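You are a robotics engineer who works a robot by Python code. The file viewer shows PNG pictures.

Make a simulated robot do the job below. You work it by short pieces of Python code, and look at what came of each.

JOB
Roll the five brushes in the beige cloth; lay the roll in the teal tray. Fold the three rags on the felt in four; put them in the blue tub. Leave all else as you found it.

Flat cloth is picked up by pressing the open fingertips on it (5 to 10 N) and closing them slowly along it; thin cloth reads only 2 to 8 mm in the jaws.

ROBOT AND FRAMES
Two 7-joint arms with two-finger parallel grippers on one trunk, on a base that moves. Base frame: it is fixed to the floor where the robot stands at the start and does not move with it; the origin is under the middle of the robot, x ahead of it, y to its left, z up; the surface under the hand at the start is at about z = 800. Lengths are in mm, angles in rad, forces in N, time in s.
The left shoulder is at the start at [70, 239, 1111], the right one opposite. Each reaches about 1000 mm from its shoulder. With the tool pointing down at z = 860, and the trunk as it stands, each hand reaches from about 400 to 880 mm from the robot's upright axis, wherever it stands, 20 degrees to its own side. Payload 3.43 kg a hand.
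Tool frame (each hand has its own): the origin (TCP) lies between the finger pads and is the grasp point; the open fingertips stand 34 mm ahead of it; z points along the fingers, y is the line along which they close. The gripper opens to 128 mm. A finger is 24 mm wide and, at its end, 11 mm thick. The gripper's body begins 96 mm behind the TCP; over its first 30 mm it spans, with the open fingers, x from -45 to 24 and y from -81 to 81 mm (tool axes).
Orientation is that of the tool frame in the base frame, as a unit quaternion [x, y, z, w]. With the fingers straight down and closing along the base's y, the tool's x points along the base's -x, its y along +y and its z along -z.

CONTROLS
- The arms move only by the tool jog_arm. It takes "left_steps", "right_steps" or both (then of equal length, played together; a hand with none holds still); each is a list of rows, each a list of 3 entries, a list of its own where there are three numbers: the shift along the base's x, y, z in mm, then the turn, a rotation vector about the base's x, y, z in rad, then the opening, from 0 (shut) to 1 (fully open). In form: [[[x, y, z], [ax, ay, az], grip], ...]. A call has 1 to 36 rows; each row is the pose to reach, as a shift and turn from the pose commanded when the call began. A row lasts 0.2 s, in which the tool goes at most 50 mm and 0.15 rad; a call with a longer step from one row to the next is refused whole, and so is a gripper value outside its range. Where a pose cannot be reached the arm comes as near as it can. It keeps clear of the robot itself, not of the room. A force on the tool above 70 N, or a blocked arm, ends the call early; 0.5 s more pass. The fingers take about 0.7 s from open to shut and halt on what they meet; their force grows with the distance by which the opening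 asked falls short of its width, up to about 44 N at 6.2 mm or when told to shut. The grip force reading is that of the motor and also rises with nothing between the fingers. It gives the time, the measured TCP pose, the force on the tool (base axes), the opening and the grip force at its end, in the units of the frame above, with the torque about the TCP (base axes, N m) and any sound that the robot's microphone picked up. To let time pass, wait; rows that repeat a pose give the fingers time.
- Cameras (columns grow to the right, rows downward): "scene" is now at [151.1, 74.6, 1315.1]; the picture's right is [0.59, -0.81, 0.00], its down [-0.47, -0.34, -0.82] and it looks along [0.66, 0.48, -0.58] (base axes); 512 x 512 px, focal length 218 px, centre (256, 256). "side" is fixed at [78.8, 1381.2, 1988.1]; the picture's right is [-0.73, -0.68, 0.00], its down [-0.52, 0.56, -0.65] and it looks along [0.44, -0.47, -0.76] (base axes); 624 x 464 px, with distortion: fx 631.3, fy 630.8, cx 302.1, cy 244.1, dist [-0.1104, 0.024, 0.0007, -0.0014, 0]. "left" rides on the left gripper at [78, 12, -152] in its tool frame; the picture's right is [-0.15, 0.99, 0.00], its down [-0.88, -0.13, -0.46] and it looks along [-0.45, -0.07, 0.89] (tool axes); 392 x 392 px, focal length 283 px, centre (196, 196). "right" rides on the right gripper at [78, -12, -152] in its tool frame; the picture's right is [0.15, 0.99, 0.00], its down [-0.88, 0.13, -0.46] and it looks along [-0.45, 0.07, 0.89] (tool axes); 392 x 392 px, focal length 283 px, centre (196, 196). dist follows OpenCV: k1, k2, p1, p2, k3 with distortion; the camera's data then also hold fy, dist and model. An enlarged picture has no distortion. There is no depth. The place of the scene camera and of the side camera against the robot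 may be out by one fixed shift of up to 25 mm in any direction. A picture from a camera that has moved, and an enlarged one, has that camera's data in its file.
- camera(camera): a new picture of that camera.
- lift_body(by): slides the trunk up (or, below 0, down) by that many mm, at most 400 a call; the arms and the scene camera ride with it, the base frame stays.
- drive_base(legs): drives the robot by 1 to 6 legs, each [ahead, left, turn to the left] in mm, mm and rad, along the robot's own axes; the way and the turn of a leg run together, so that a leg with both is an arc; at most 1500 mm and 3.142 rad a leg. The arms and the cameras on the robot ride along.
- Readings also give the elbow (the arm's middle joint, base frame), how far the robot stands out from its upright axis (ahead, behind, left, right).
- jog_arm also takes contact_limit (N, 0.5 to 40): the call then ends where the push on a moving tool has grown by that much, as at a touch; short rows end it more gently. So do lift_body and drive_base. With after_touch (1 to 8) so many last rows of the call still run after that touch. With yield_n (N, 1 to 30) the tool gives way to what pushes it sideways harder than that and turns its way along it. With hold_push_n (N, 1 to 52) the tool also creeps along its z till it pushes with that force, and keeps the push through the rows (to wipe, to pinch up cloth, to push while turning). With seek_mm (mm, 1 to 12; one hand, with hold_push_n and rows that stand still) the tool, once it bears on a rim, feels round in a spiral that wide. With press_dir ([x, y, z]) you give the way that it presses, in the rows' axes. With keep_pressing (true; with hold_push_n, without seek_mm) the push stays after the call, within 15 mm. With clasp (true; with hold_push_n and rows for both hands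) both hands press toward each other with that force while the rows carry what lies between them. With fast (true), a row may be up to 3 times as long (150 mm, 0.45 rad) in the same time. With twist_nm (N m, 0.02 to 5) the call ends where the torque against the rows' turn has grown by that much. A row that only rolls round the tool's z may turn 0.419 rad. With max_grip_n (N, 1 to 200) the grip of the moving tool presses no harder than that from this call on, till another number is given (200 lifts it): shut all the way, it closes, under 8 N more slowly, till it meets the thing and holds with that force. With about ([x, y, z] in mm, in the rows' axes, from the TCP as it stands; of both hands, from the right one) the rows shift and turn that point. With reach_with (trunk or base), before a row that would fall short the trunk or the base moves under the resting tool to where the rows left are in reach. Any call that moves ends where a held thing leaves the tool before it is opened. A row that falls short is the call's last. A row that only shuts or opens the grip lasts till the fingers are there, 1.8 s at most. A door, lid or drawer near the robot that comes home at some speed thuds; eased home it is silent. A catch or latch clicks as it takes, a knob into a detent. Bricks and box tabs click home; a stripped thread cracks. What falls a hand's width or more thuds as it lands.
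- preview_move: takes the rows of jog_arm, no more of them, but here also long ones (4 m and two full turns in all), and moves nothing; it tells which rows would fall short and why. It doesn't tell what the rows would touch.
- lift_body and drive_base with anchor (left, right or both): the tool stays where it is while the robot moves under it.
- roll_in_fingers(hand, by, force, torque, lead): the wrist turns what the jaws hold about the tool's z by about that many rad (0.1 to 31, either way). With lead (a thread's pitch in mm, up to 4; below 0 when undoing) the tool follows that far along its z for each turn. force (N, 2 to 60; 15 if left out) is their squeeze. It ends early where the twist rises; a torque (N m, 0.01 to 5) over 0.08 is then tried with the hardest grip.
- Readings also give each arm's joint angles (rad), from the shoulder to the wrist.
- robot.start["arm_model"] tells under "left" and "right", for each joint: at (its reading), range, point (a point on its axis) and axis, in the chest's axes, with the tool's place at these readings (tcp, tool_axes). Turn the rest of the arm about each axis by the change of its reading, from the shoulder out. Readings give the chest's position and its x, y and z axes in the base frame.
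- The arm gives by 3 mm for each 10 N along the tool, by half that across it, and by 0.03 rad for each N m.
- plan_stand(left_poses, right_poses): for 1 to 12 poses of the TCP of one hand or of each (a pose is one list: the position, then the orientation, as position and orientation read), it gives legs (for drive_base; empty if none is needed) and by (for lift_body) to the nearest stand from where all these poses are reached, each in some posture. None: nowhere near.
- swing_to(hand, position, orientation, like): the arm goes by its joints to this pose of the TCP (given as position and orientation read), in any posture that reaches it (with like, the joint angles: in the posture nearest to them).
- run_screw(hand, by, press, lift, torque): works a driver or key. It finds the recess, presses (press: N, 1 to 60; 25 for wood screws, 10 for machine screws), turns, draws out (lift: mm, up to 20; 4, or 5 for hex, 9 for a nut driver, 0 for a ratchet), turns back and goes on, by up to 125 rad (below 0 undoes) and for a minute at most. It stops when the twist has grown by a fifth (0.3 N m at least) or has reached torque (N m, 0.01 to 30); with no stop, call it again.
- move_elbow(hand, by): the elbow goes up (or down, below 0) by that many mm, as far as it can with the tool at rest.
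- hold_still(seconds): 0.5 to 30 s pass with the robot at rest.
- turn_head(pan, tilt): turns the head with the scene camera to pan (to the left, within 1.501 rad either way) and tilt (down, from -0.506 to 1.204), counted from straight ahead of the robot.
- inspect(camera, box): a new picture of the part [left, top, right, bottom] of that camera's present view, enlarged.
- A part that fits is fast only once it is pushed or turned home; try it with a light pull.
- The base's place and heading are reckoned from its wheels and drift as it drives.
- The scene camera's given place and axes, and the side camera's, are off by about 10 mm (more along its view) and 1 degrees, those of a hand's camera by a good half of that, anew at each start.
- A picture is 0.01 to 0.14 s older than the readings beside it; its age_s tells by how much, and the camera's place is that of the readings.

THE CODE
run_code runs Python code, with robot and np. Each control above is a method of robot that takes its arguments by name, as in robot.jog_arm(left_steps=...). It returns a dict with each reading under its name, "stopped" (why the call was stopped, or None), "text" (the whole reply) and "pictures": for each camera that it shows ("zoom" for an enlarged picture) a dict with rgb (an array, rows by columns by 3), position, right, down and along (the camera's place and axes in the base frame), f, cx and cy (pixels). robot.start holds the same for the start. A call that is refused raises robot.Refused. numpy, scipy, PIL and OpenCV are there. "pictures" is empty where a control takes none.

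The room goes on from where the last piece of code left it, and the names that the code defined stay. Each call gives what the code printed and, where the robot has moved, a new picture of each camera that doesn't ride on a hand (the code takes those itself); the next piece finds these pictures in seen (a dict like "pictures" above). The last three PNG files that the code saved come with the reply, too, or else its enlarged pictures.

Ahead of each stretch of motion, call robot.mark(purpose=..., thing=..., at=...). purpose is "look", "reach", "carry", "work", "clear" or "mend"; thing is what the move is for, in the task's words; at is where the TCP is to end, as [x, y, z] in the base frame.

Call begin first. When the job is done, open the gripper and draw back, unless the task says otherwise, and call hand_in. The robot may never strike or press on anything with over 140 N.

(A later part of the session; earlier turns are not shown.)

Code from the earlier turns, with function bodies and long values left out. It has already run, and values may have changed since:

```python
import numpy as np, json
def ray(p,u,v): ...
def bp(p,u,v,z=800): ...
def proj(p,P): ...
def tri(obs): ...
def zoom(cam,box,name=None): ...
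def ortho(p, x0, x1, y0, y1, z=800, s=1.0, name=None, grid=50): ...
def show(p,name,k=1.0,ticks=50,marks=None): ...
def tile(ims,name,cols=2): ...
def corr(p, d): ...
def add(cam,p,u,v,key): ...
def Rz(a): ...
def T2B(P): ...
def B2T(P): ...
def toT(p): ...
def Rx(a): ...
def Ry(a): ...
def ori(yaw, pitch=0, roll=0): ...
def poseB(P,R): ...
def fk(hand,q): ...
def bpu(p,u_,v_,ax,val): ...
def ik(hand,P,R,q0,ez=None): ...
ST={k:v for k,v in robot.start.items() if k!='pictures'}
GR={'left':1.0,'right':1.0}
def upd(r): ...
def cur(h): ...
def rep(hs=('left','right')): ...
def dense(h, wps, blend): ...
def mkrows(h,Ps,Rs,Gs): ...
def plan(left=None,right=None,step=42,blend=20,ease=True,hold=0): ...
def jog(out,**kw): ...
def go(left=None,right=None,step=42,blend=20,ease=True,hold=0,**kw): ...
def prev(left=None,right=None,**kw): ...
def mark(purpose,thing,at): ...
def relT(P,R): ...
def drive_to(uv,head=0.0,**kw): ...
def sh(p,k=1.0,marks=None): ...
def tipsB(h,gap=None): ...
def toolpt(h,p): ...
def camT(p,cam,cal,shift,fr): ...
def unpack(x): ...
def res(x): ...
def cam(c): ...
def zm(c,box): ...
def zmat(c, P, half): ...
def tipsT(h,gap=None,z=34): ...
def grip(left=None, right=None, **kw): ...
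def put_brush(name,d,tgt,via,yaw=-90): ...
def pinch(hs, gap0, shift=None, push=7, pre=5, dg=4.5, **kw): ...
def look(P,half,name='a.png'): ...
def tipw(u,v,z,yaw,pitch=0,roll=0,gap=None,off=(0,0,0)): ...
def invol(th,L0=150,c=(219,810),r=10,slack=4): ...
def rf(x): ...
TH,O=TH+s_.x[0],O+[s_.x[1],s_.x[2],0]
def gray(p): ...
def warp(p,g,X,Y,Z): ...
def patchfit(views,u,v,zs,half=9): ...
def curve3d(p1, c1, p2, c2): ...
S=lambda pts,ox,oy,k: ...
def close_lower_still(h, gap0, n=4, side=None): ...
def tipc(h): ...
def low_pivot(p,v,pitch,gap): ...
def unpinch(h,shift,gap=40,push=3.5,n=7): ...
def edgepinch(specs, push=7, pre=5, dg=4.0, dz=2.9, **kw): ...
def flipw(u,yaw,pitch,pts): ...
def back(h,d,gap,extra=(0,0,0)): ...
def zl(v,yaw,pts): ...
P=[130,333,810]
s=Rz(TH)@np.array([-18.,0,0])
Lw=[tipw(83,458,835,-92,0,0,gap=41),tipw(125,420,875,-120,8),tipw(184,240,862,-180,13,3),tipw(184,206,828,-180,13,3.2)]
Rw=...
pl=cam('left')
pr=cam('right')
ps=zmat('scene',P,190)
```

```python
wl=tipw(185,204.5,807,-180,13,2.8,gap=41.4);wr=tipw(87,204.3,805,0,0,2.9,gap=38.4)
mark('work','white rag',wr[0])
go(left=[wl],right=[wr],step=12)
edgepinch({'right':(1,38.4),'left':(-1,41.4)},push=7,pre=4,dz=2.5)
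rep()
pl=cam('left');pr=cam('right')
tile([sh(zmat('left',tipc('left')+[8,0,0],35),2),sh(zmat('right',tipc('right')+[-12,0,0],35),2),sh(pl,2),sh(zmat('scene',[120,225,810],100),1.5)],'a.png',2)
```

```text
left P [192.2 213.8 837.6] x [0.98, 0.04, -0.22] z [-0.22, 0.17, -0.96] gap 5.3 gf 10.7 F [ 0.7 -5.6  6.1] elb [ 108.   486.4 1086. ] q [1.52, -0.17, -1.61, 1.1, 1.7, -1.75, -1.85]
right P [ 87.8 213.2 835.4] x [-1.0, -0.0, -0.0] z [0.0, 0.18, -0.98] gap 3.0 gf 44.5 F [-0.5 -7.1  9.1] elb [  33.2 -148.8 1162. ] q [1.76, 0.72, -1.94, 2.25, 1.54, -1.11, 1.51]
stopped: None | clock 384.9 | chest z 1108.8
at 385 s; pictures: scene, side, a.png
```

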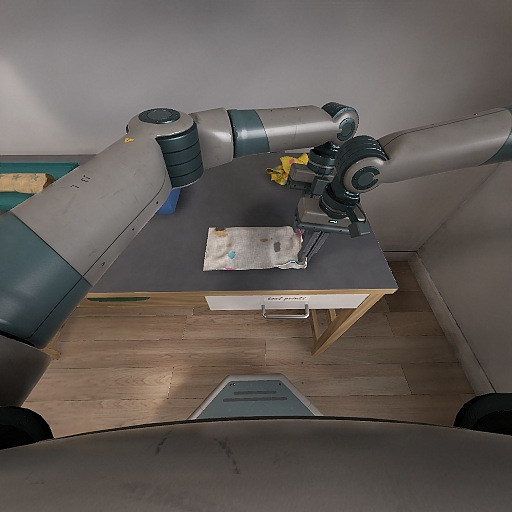

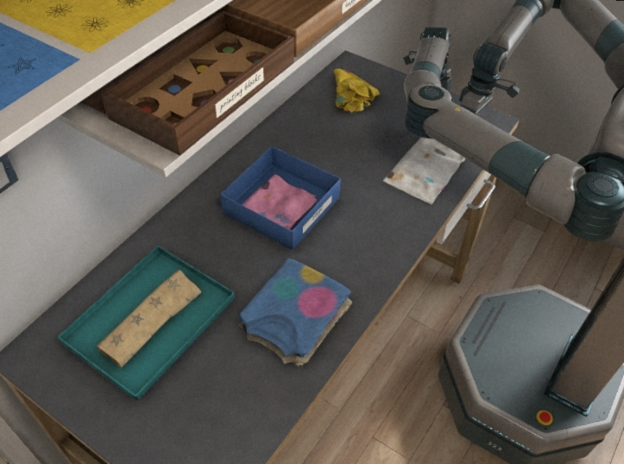

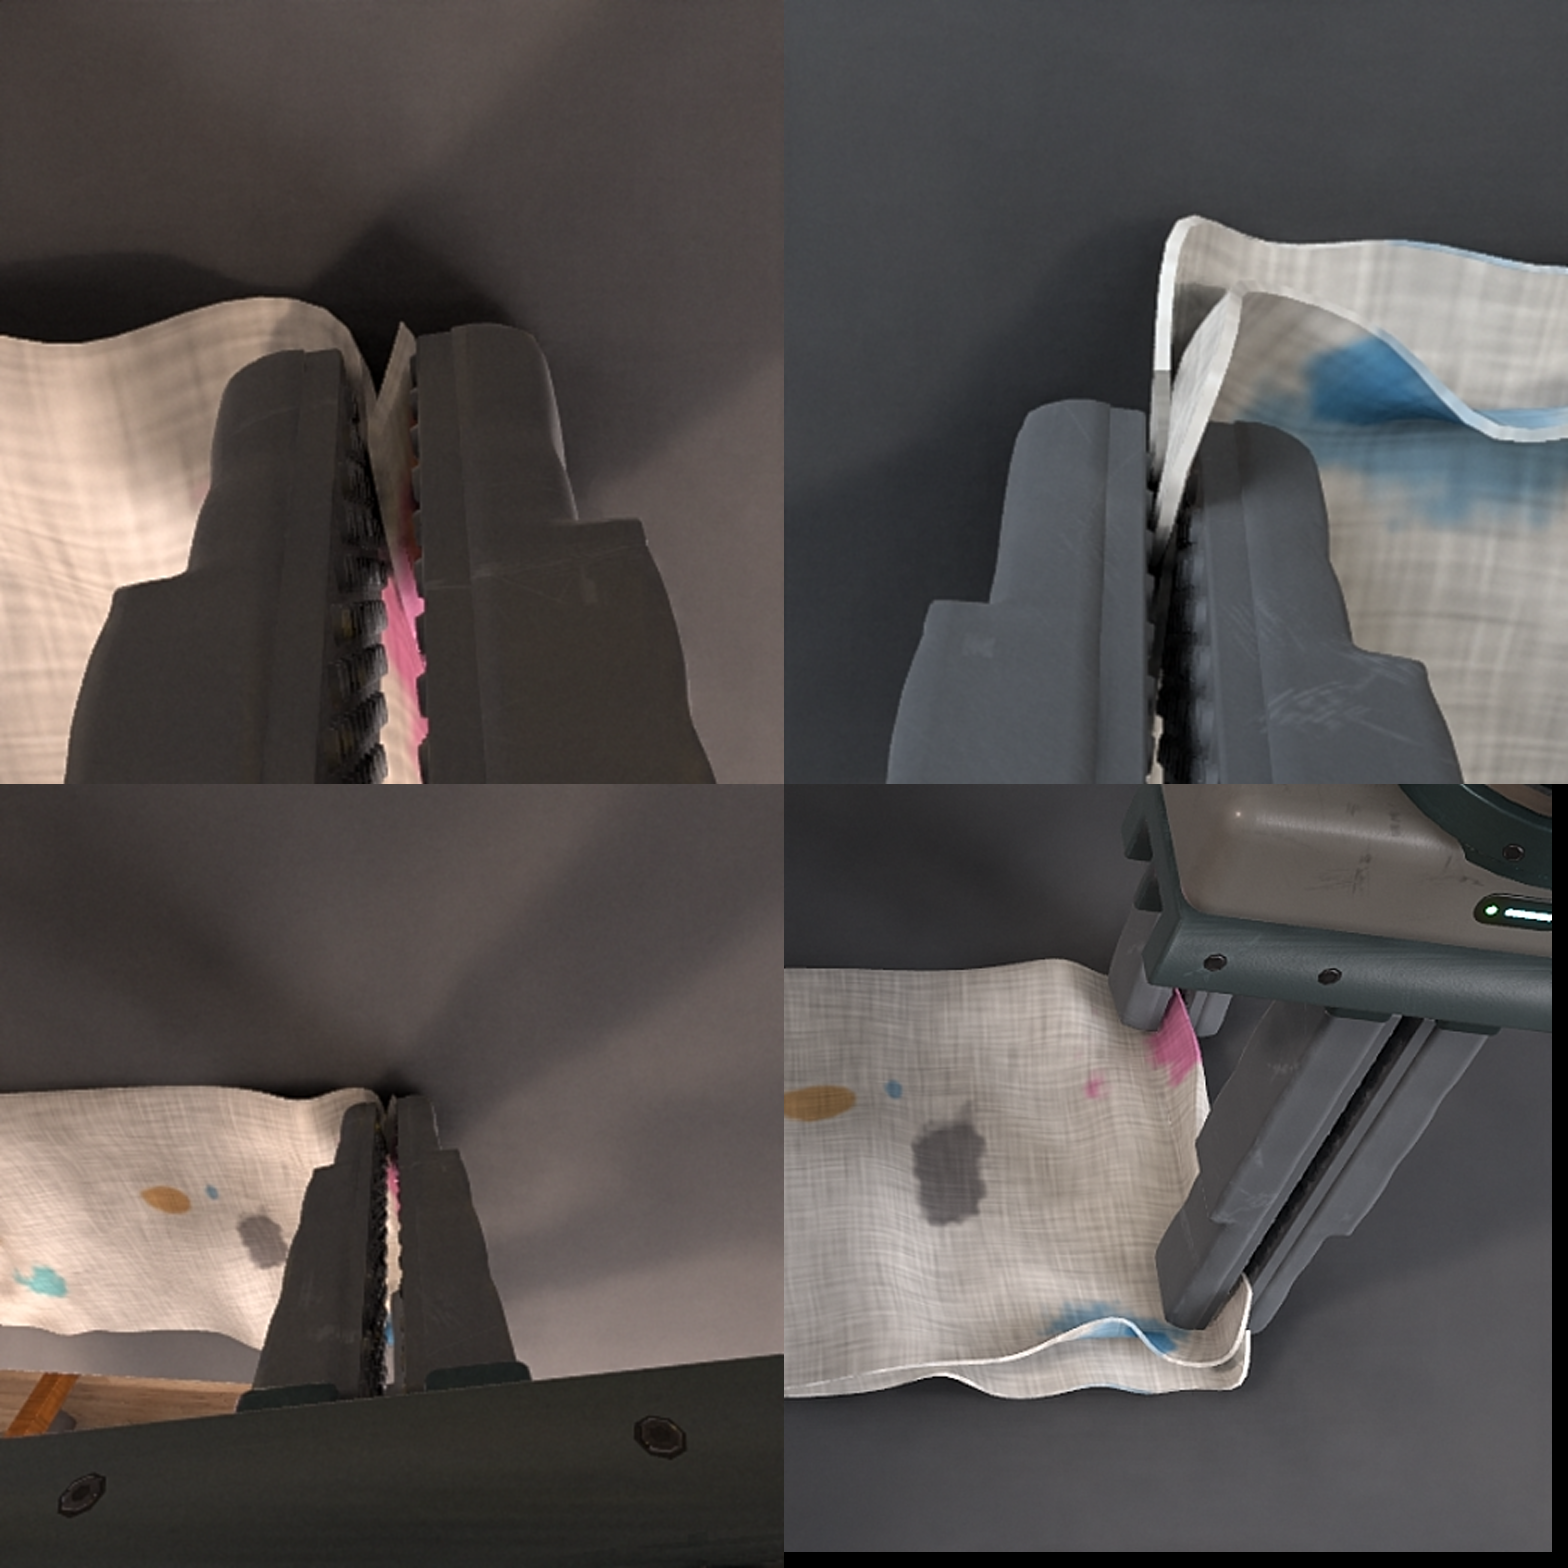

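```python
Lw=flipw(186,-180,13,[(229,826,6),(260,870,-5),(326,892,-17),(390,868,-28),(420,842,-33),(436,819,-35)])
Rw=flipw(87,0,0,[(227,827,8),(259,873,-3),(328,896,-16),(396,870,-27),(428,842,-32),(445,818,-34)])
prev(left=Lw,right=Rw,step=22)
mark('work','white rag',Rw[-1][0])
go(left=Lw,right=Rw,step=22)
rep()
pl=cam('left');pr=cam('right')
ps=zmat('scene',[125,400,810],130)
tile([ortho(ps,20,240,280,510,805,3.4,None,10),sh(zmat('scene',[125,440,815],85),1.5),sh(pl,2),sh(pr,2)],'a.png',2)
```

```text
16 rows: every row is in reach
left P [193.1 460.5 842.1] x [0.97, -0.12, -0.19] z [-0.23, -0.55, -0.8] gap 4.9 gf 9.5 F [-0.6  2.1  0.8] elb [ 20.8 841.  999. ] q [1.22, 0.69, -1.24, 1.71, 1.86, -1.37, -2.28]
right P [ 85.9 468.8 844.1] x [-1.0, -0.0, -0.0] z [0.01, -0.56, -0.83] gap 3.0 gf 44.0 F [3.  0.3 0.2] elb [  75.5  292.1 1188. ] q [1.81, -0.36, -2.02, 1.42, 1.95, -1.68, 1.65]
stopped: None | clock 388.7 | chest z 1108.1
at 389 s; pictures: scene, side, a.png
```

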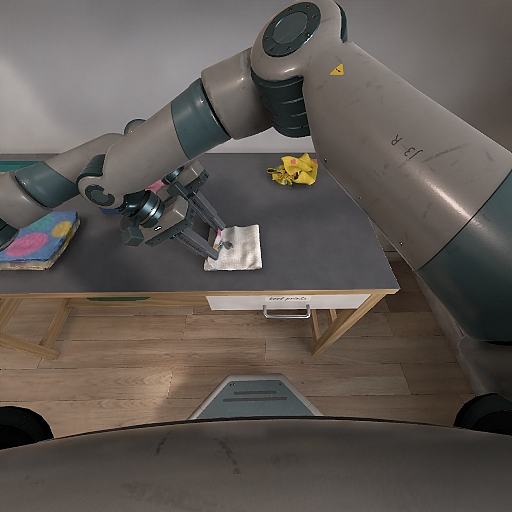

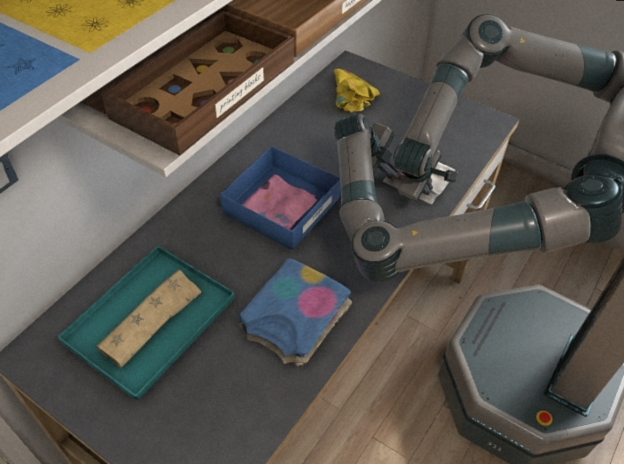

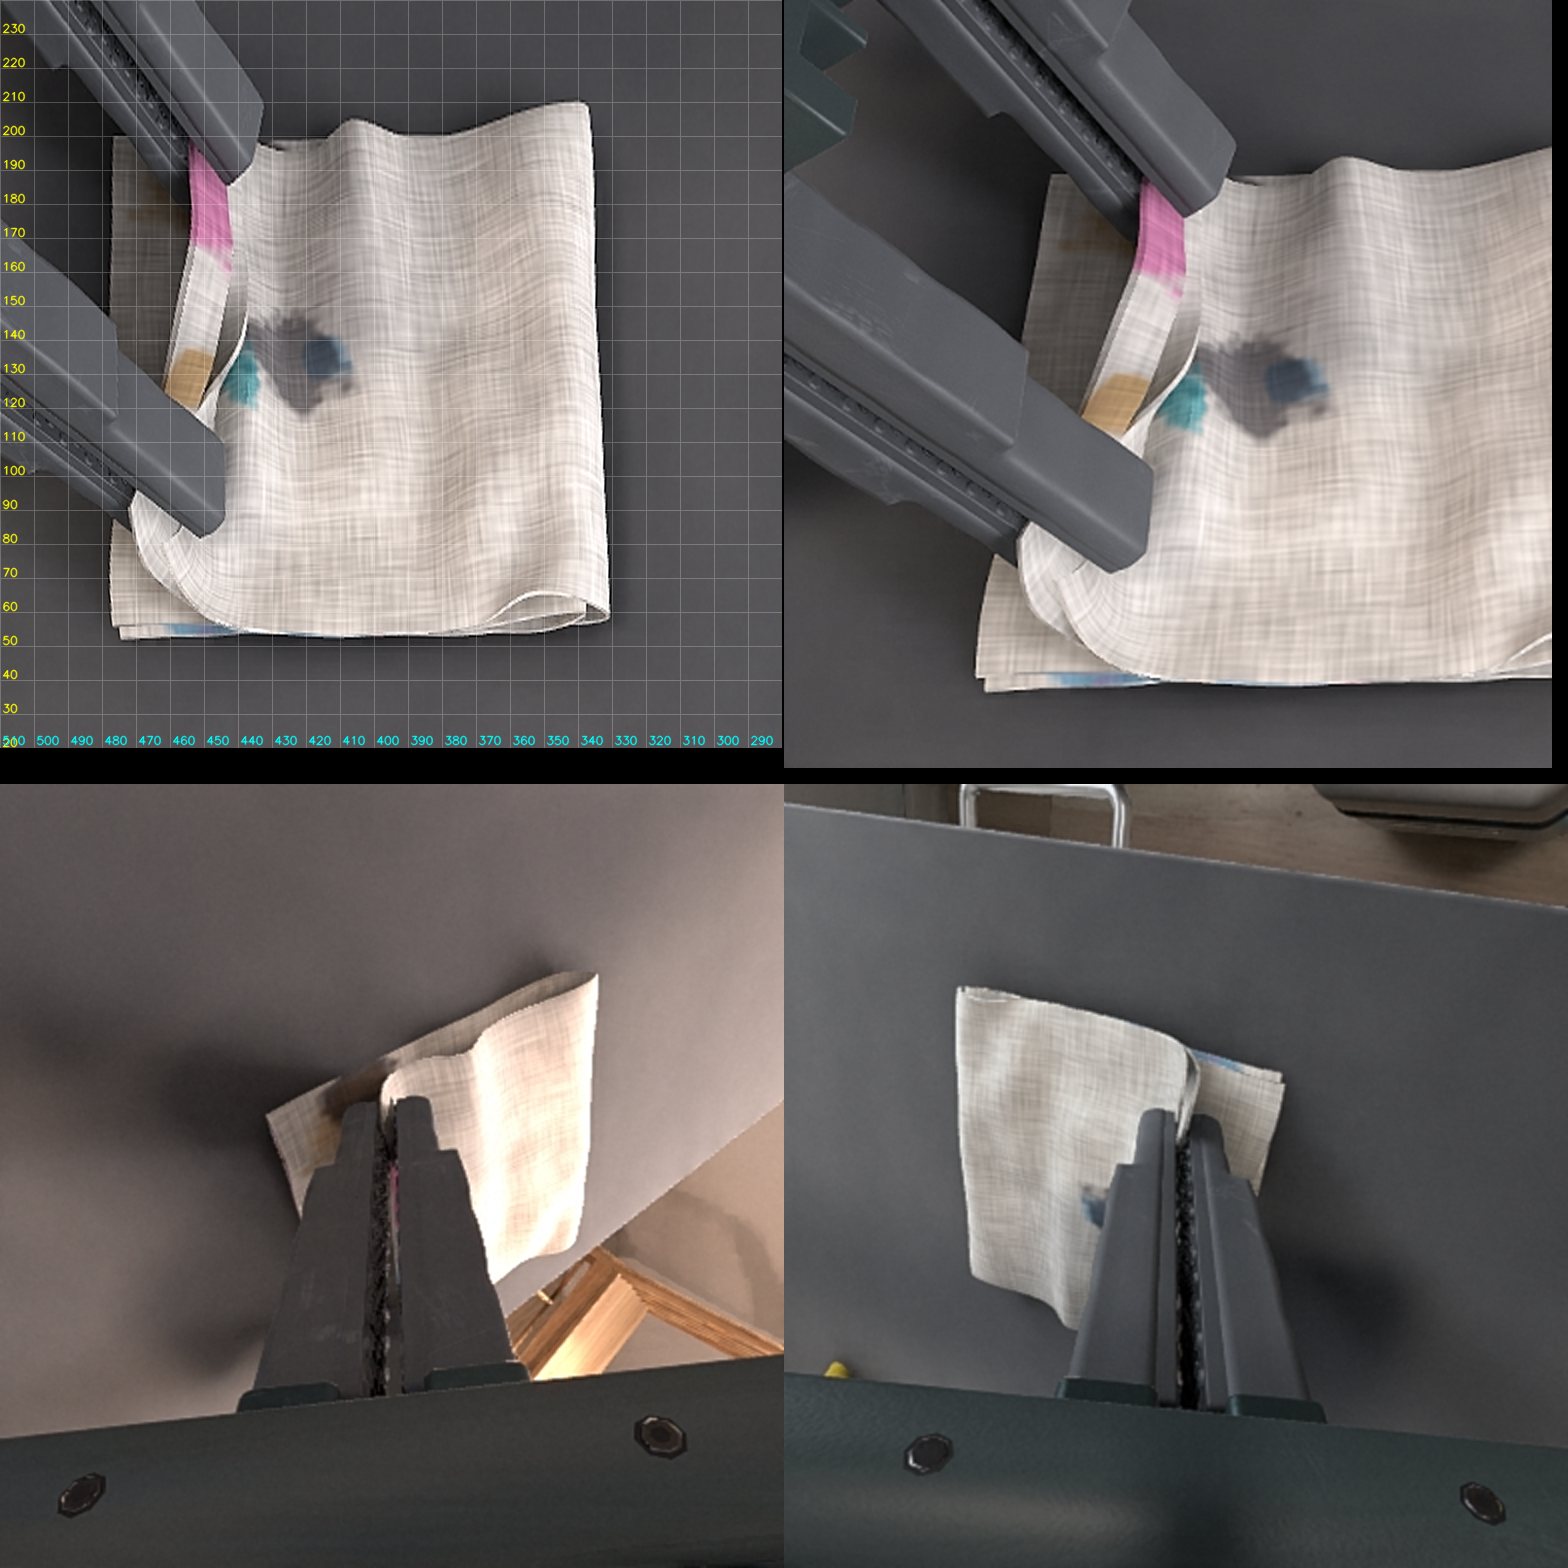

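```python
def open_rows(h,g1,n=3,side=None):
    P_,R_=cur(h);y=R_[:,1];s=side if side is not None else (1 if y[2]>0 else -1);g0=ST[h+'_finger_gap']
    rows=[[[float(x) for x in Rz(TH)@(y*s*(g1-g0)/2*i/n)],[0,0,0],float(g0+(g1-g0)*i/n)/128] for i in range(1,n+1)]
    return rows+[rows[-1]]
mark('clear','white rag',cur('right')[0])
jog({'left_steps':open_rows('left',28),'right_steps':open_rows('right',28)})
rep()
pl=cam('left');pr=cam('right')
ps=zmat('scene',[125,400,810],130)
tile([ortho(ps,20,240,280,510,805,3.4,None,10),sh(zmat('scene',[125,440,815],85),1.5),sh(zmat('left',tipc('left'),50),2),sh(zmat('right',tipc('right'),50),2)],'a.png',2)
```

```text
left P [194.5 449.  848.9] x [0.97, -0.12, -0.19] z [-0.23, -0.55, -0.8] gap 27.4 gf 0.1 F [ 1.9  2.7 -0.2] elb [  26.7  833.9 1000. ] q [1.23, 0.67, -1.23, 1.7, 1.86, -1.37, -2.26]
right P [ 86.3 455.9 850.1] x [-1.0, -0.0, 0.0] z [0.0, -0.56, -0.83] gap 27.7 gf 0.0 F [-0.4  1.5 -0.1] elb [  79.5  279.3 1194. ] q [1.82, -0.33, -2.01, 1.46, 1.95, -1.68, 1.66]
stopped: None | clock 390.6 | chest z 1108.1
at 391 s; pictures: scene, side, a.png
```

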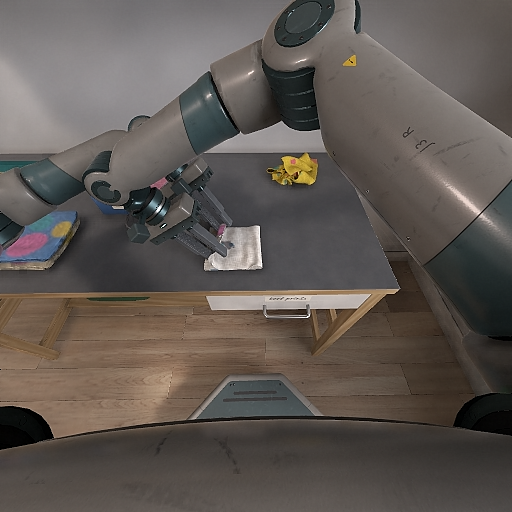

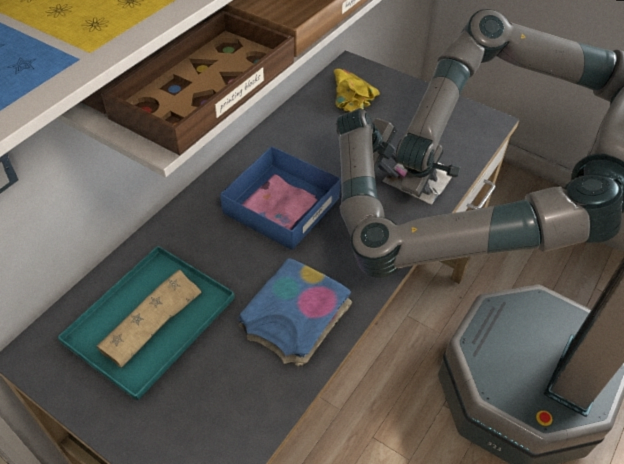

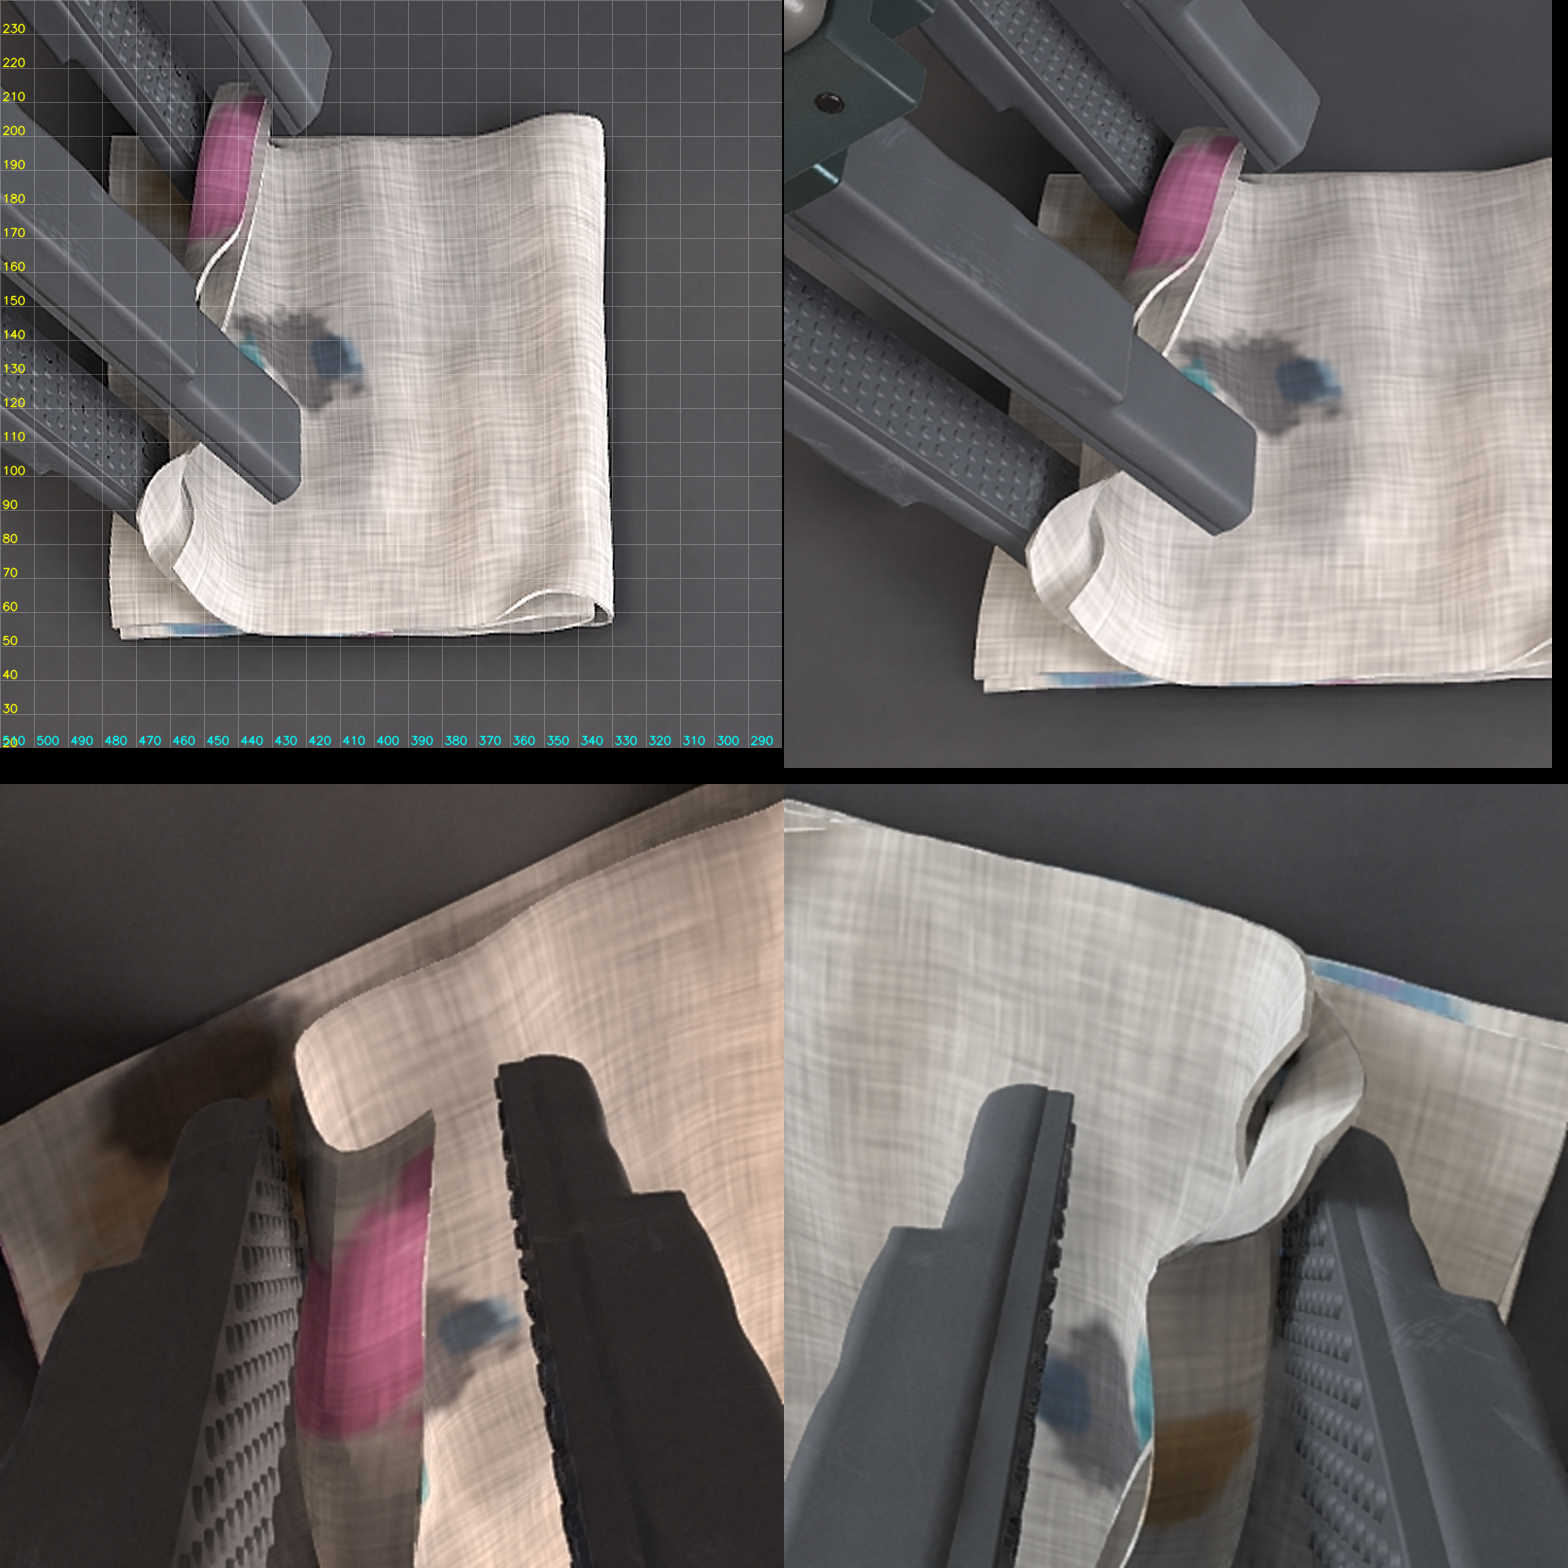

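```python
Lw=[tipw(188,436,842,-180,13,-22,gap=26),tipw(186,414,838,-180,13,-6,gap=8),tipw(185,411,822,-180,13,1.5,gap=5),tipw(185,411,809,-180,13,1.5)]
Rw=[tipw(85,443,842,0,0,-21,gap=26),tipw(80,418,838,0,0,-6,gap=8),tipw(79,415,822,0,0,1.5,gap=5),tipw(79,415,807,0,0,1.5)]
prev(left=Lw,right=Rw,step=26,blend=8)
mark('work','white rag',Rw[-1][0])
go(left=Lw,right=Rw,step=26,blend=8)
def smooth(hs,dirn,g1=66,push=2.5,n=8):
    o={}
    for h in hs:
        g0=ST[h+'_finger_gap'];s=Rz(TH)@np.array(dirn,float)*(g1-g0)/2
        o[h+'_steps']=[[[0,0,0],[0,0,0],GR[h]]]*3+[[[float(x) for x in s*i/n],[0,0,0],float(g0+(g1-g0)*i/n)/128] for i in list(range(1,n+1))+[n]]
    return jog(o,hold_push_n=push,press_dir=[0,0,-1])
rep()
ps=zmat('scene',[125,400,810],130)
tile([ortho(ps,20,240,280,510,805,3.4,None,10),sh(zmat('scene',[125,440,815],85),1.5),sh(zmat('left',tipc('left'),50),2),sh(zmat('right',tipc('right'),50),2)],'a.png',2)
```

```text
10 rows: every row is in reach
left P [192.4 409.  841.7] x [0.97, 0.0, -0.23] z [-0.23, 0.03, -0.97] gap 4.2 gf 0.0 F [ 0.5  1.1 -0.3] elb [ 101.7  709.3 1067. ] q [1.46, 0.35, -1.5, 1.6, 1.68, -1.7, -1.88]
right P [ 78.8 413.7 841.2] x [-1.0, 0.0, -0.0] z [0.0, 0.03, -1.0] gap 4.2 gf 0.0 F [ 0.4 -0.1  0.4] elb [ 115.6   90.  1192. ] q [1.79, 0.13, -1.89, 1.97, 1.65, -1.19, 1.81]
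stopped: None | clock 393.8 | chest z 1108.5
at 394 s; pictures: scene, side, a.png
```

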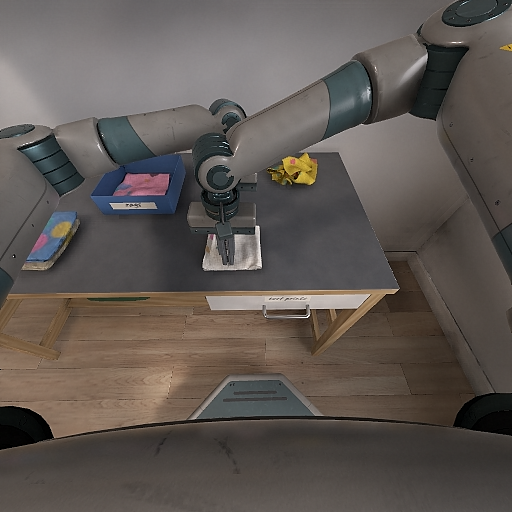

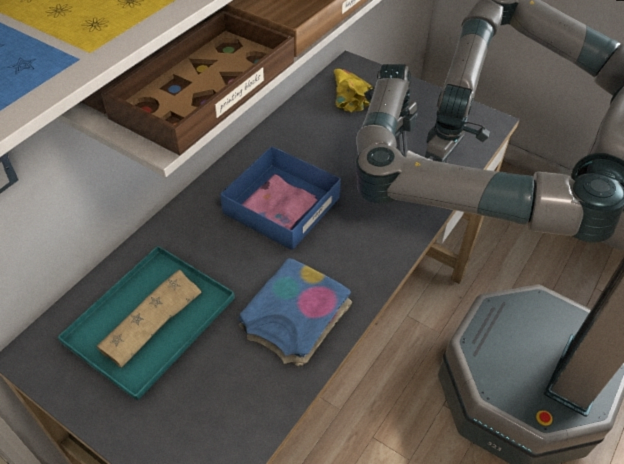

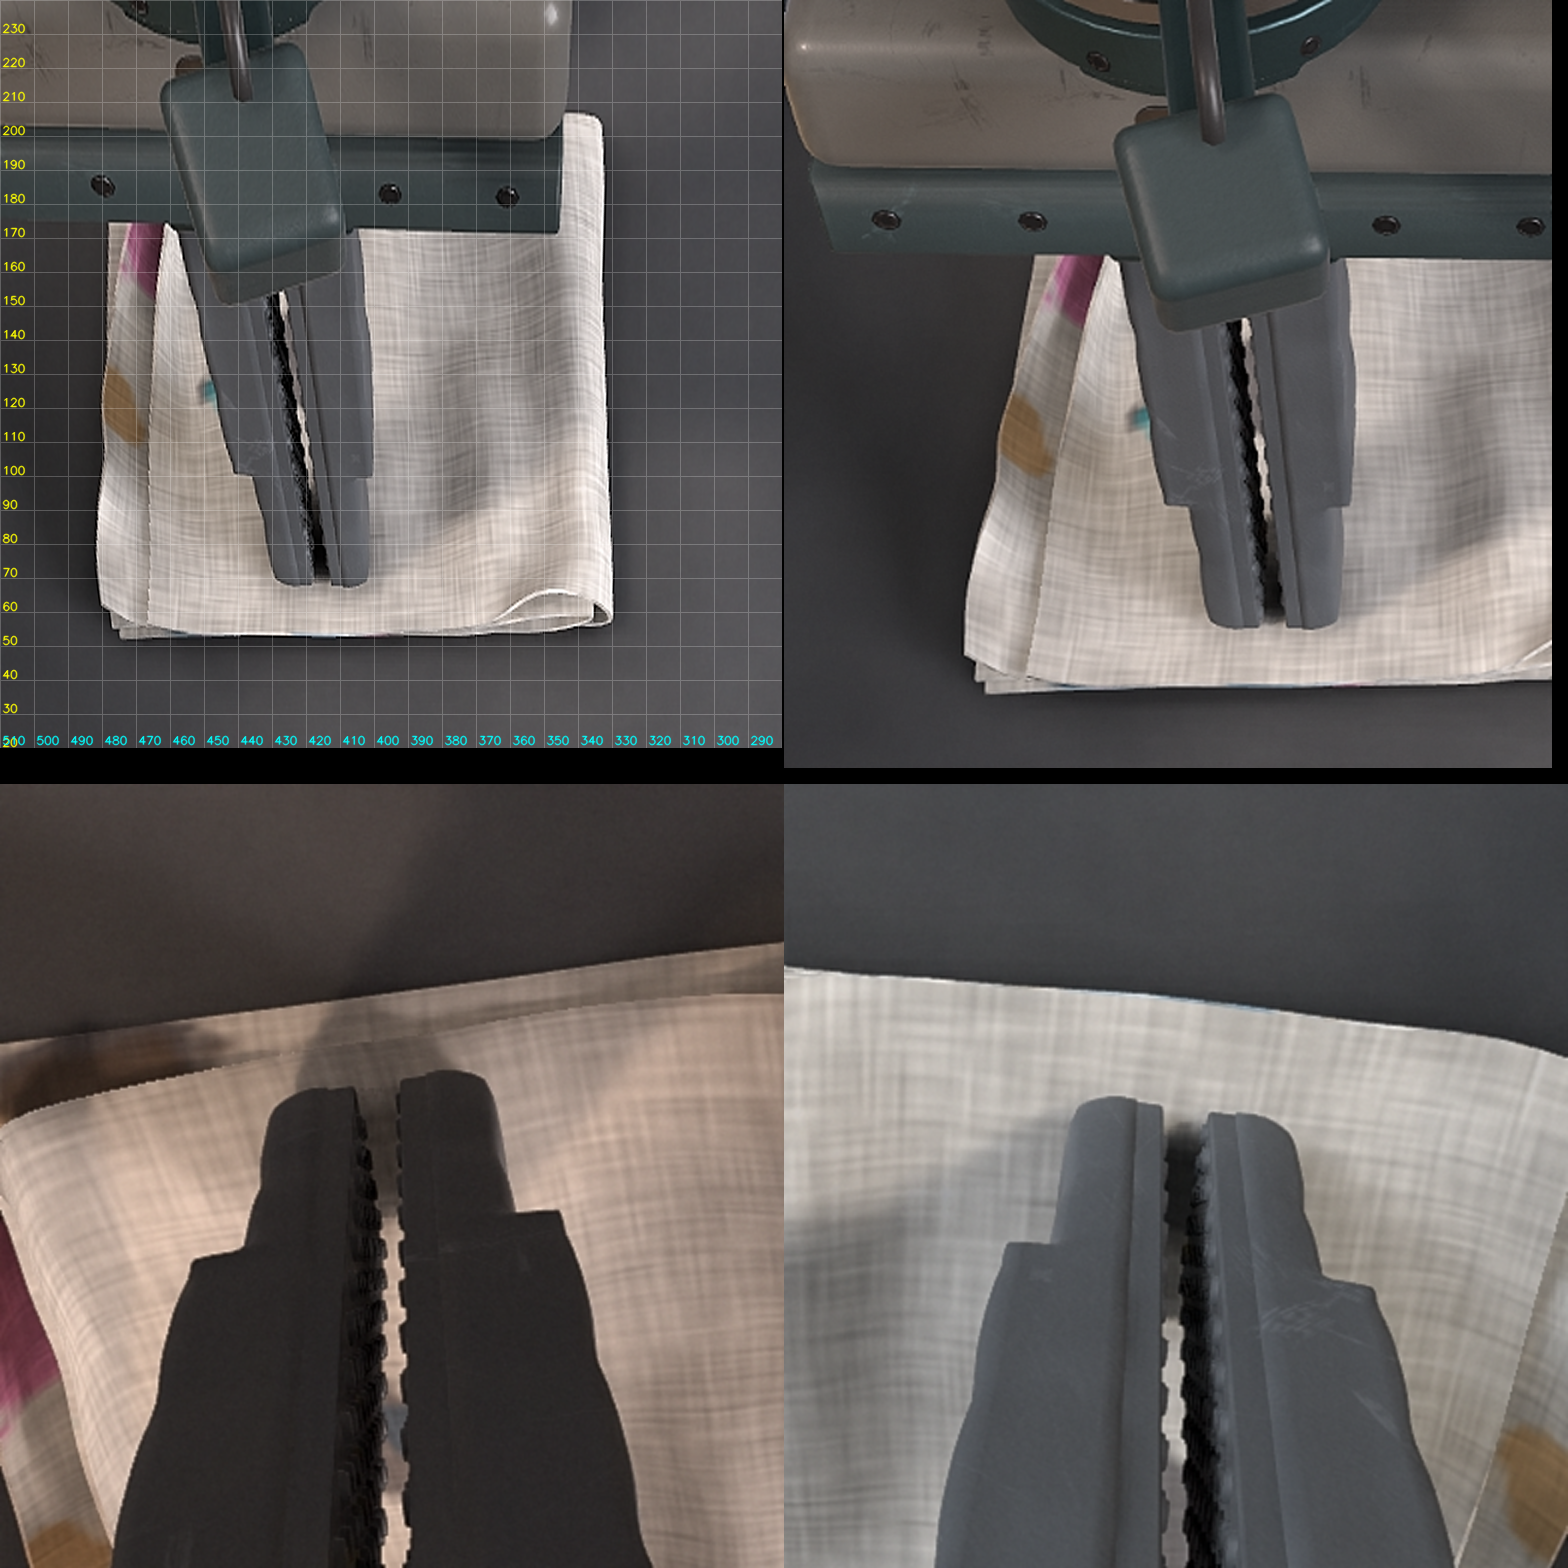

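```python
smooth(['left'],[0,1,0],g1=68)
rep(['left'])
ps=zmat('scene',[125,400,810],130);pl=cam('left')
tile([ortho(ps,20,240,280,510,805,3.4,None,10),sh(pl,2),sh(zmat('scene',[490,195,820],115),1.5),sh(zmat('side',[490,195,820],115),1.3)],'a.png',2)
```

```text
left P [192.7 440.3 839.5] x [0.97, 0.0, -0.23] z [-0.23, 0.02, -0.97] gap 68.0 gf 0.2 F [ 0.8 -1.3  1. ] elb [  91.1  737.4 1064. ] q [1.45, 0.42, -1.49, 1.64, 1.67, -1.7, -1.92]
stopped: None | clock 396.6 | chest z 1108.5
at 397 s; pictures: scene, side, a.png
```

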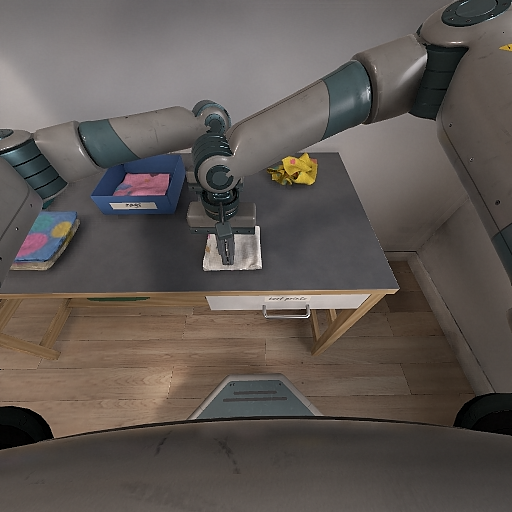

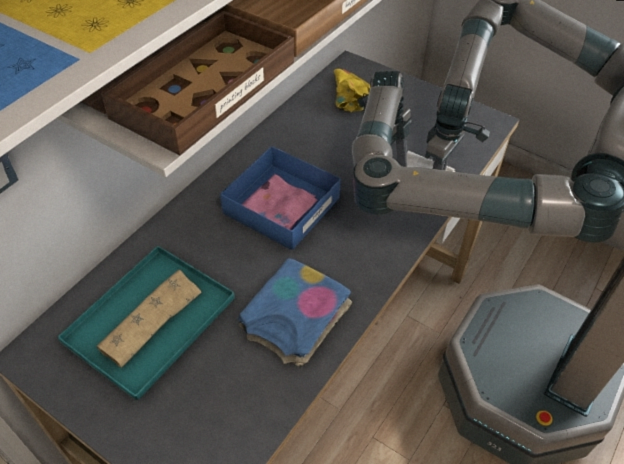

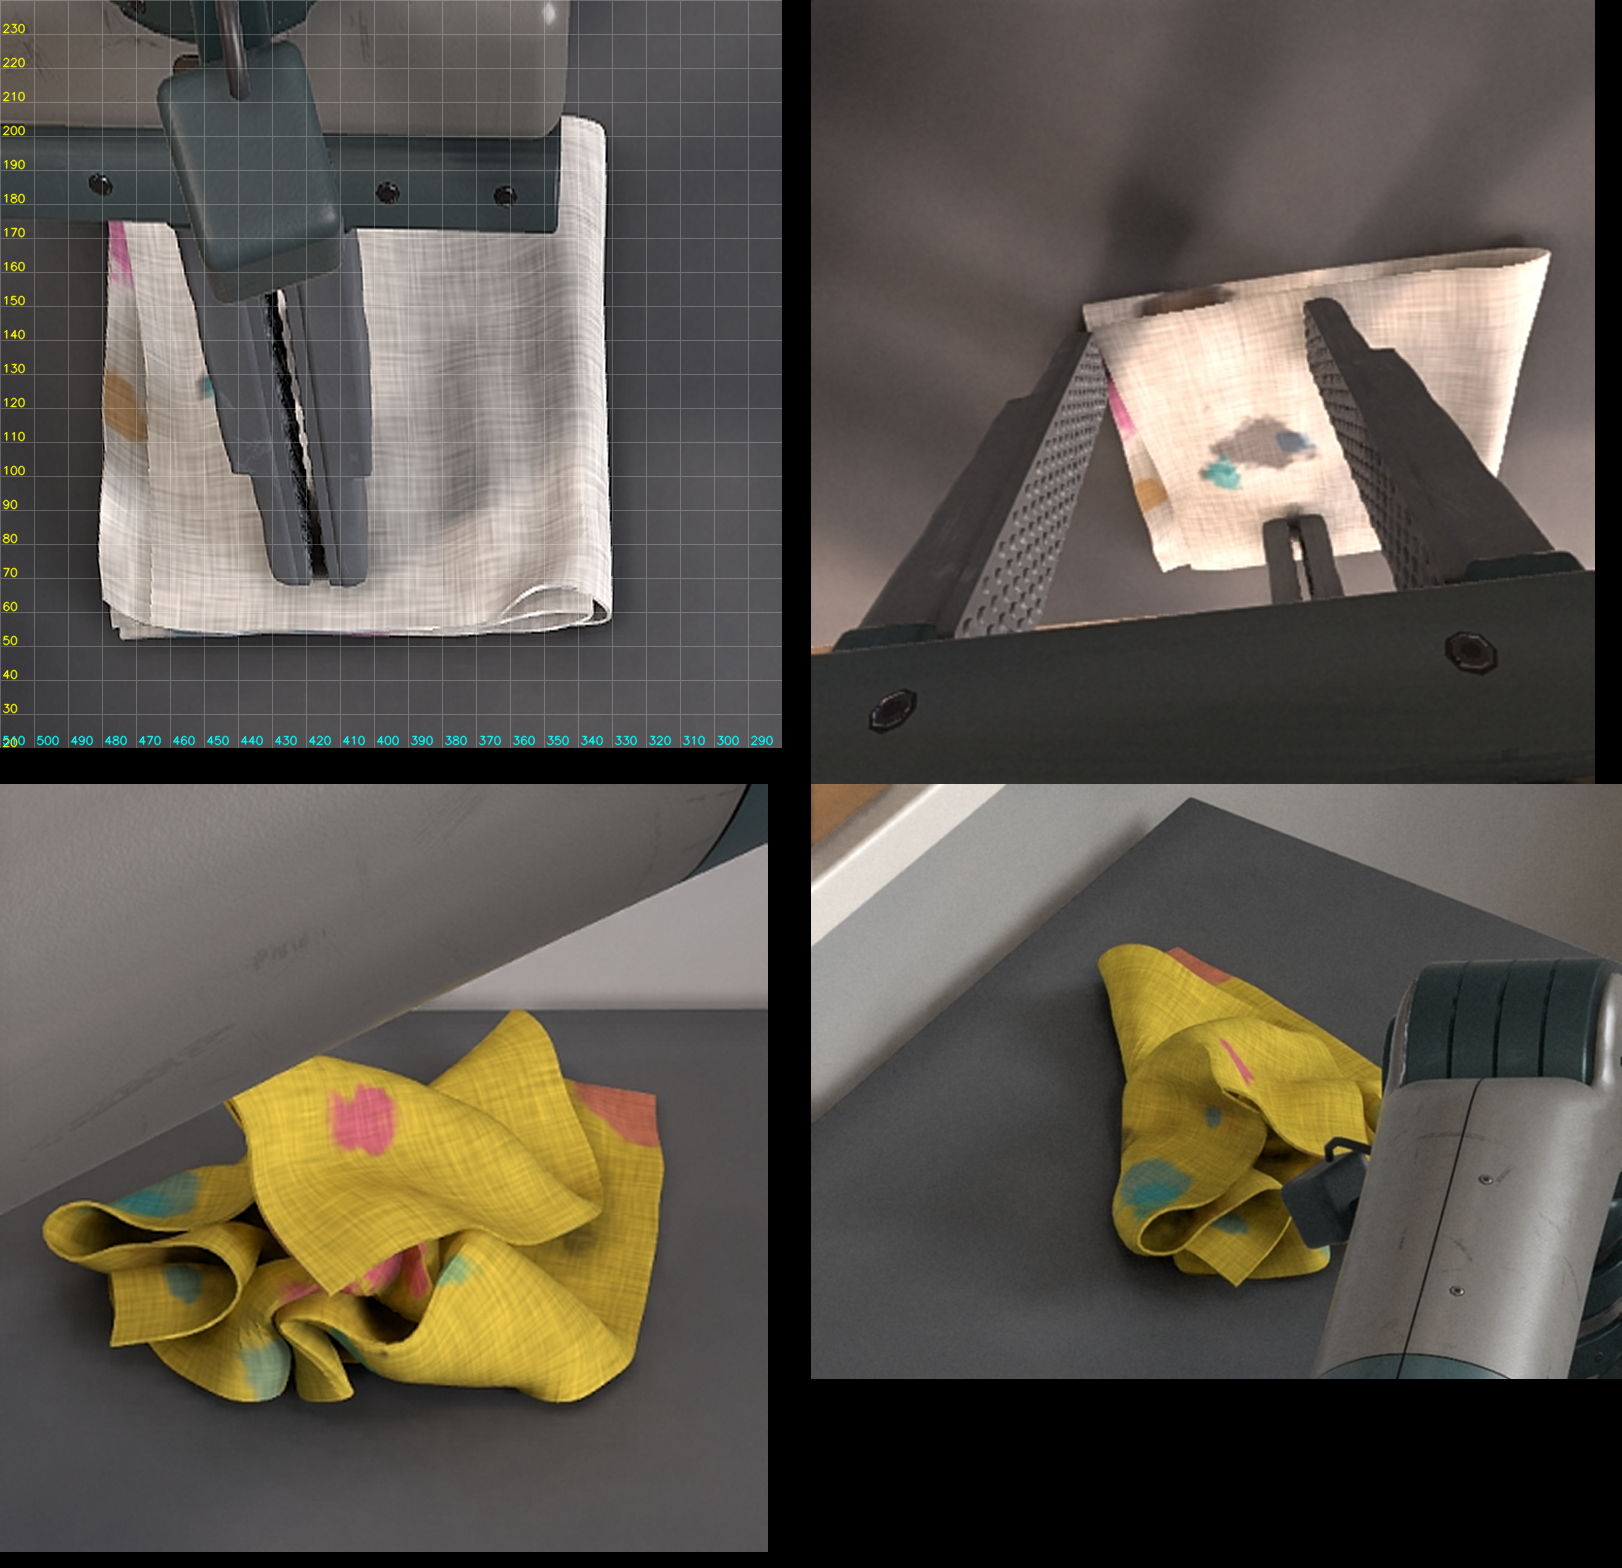

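```python
Rw=[tipw(79,412,850,0,0,0,gap=10),tipw(110,240,890,10,0,0,gap=30),tipw(235,150,905,20,-10,0,gap=36)]
Lw=[tipw(186,441,845,-180,13,1,gap=66),tipw(165,410,862,-180,7,3,gap=52),tipw(128,350,850,-180,0,4.5,gap=46),tipw(128,349,826,-180,0,4.5)]
prev(left=Lw,right=Rw,step=34)
mark('reach','white rag',Lw[-1][0])
go(left=Lw,right=Rw,step=34)
rep()
pl=cam('left');pr=cam('right')
ps=zmat('scene',[125,400,810],130)
tile([ortho(ps,20,240,280,510,805,3.4,None,10),ortho(pl,50,220,290,460,801,4.6,None,10),sh(pl,2,tipsT('left')),sh(pr,2)],'a.png',2)
```

```text
12 rows: every row is in reach
left P [127.6 348.6 858.9] x [1.0, 0.0, -0.0] z [-0.0, 0.09, -1.0] gap 47.1 gf 0.0 F [0.8 0.2 0.3] elb [ 112.9  665.9 1084. ] q [1.51, 0.25, -1.53, 1.9, 1.53, -1.7, -1.5]
right P [228.9 151.  938.4] x [-0.93, -0.34, -0.16] z [0.17, 0.0, -0.99] gap 34.2 gf 0.0 F [-1.   0.1  0.3] elb [  23.  -143.1 1221. ] q [1.93, 0.71, -1.89, 1.93, 1.64, -1.34, 0.85]
stopped: None | clock 400.4 | chest z 1108.1
at 400 s; pictures: scene, side, a.png
```

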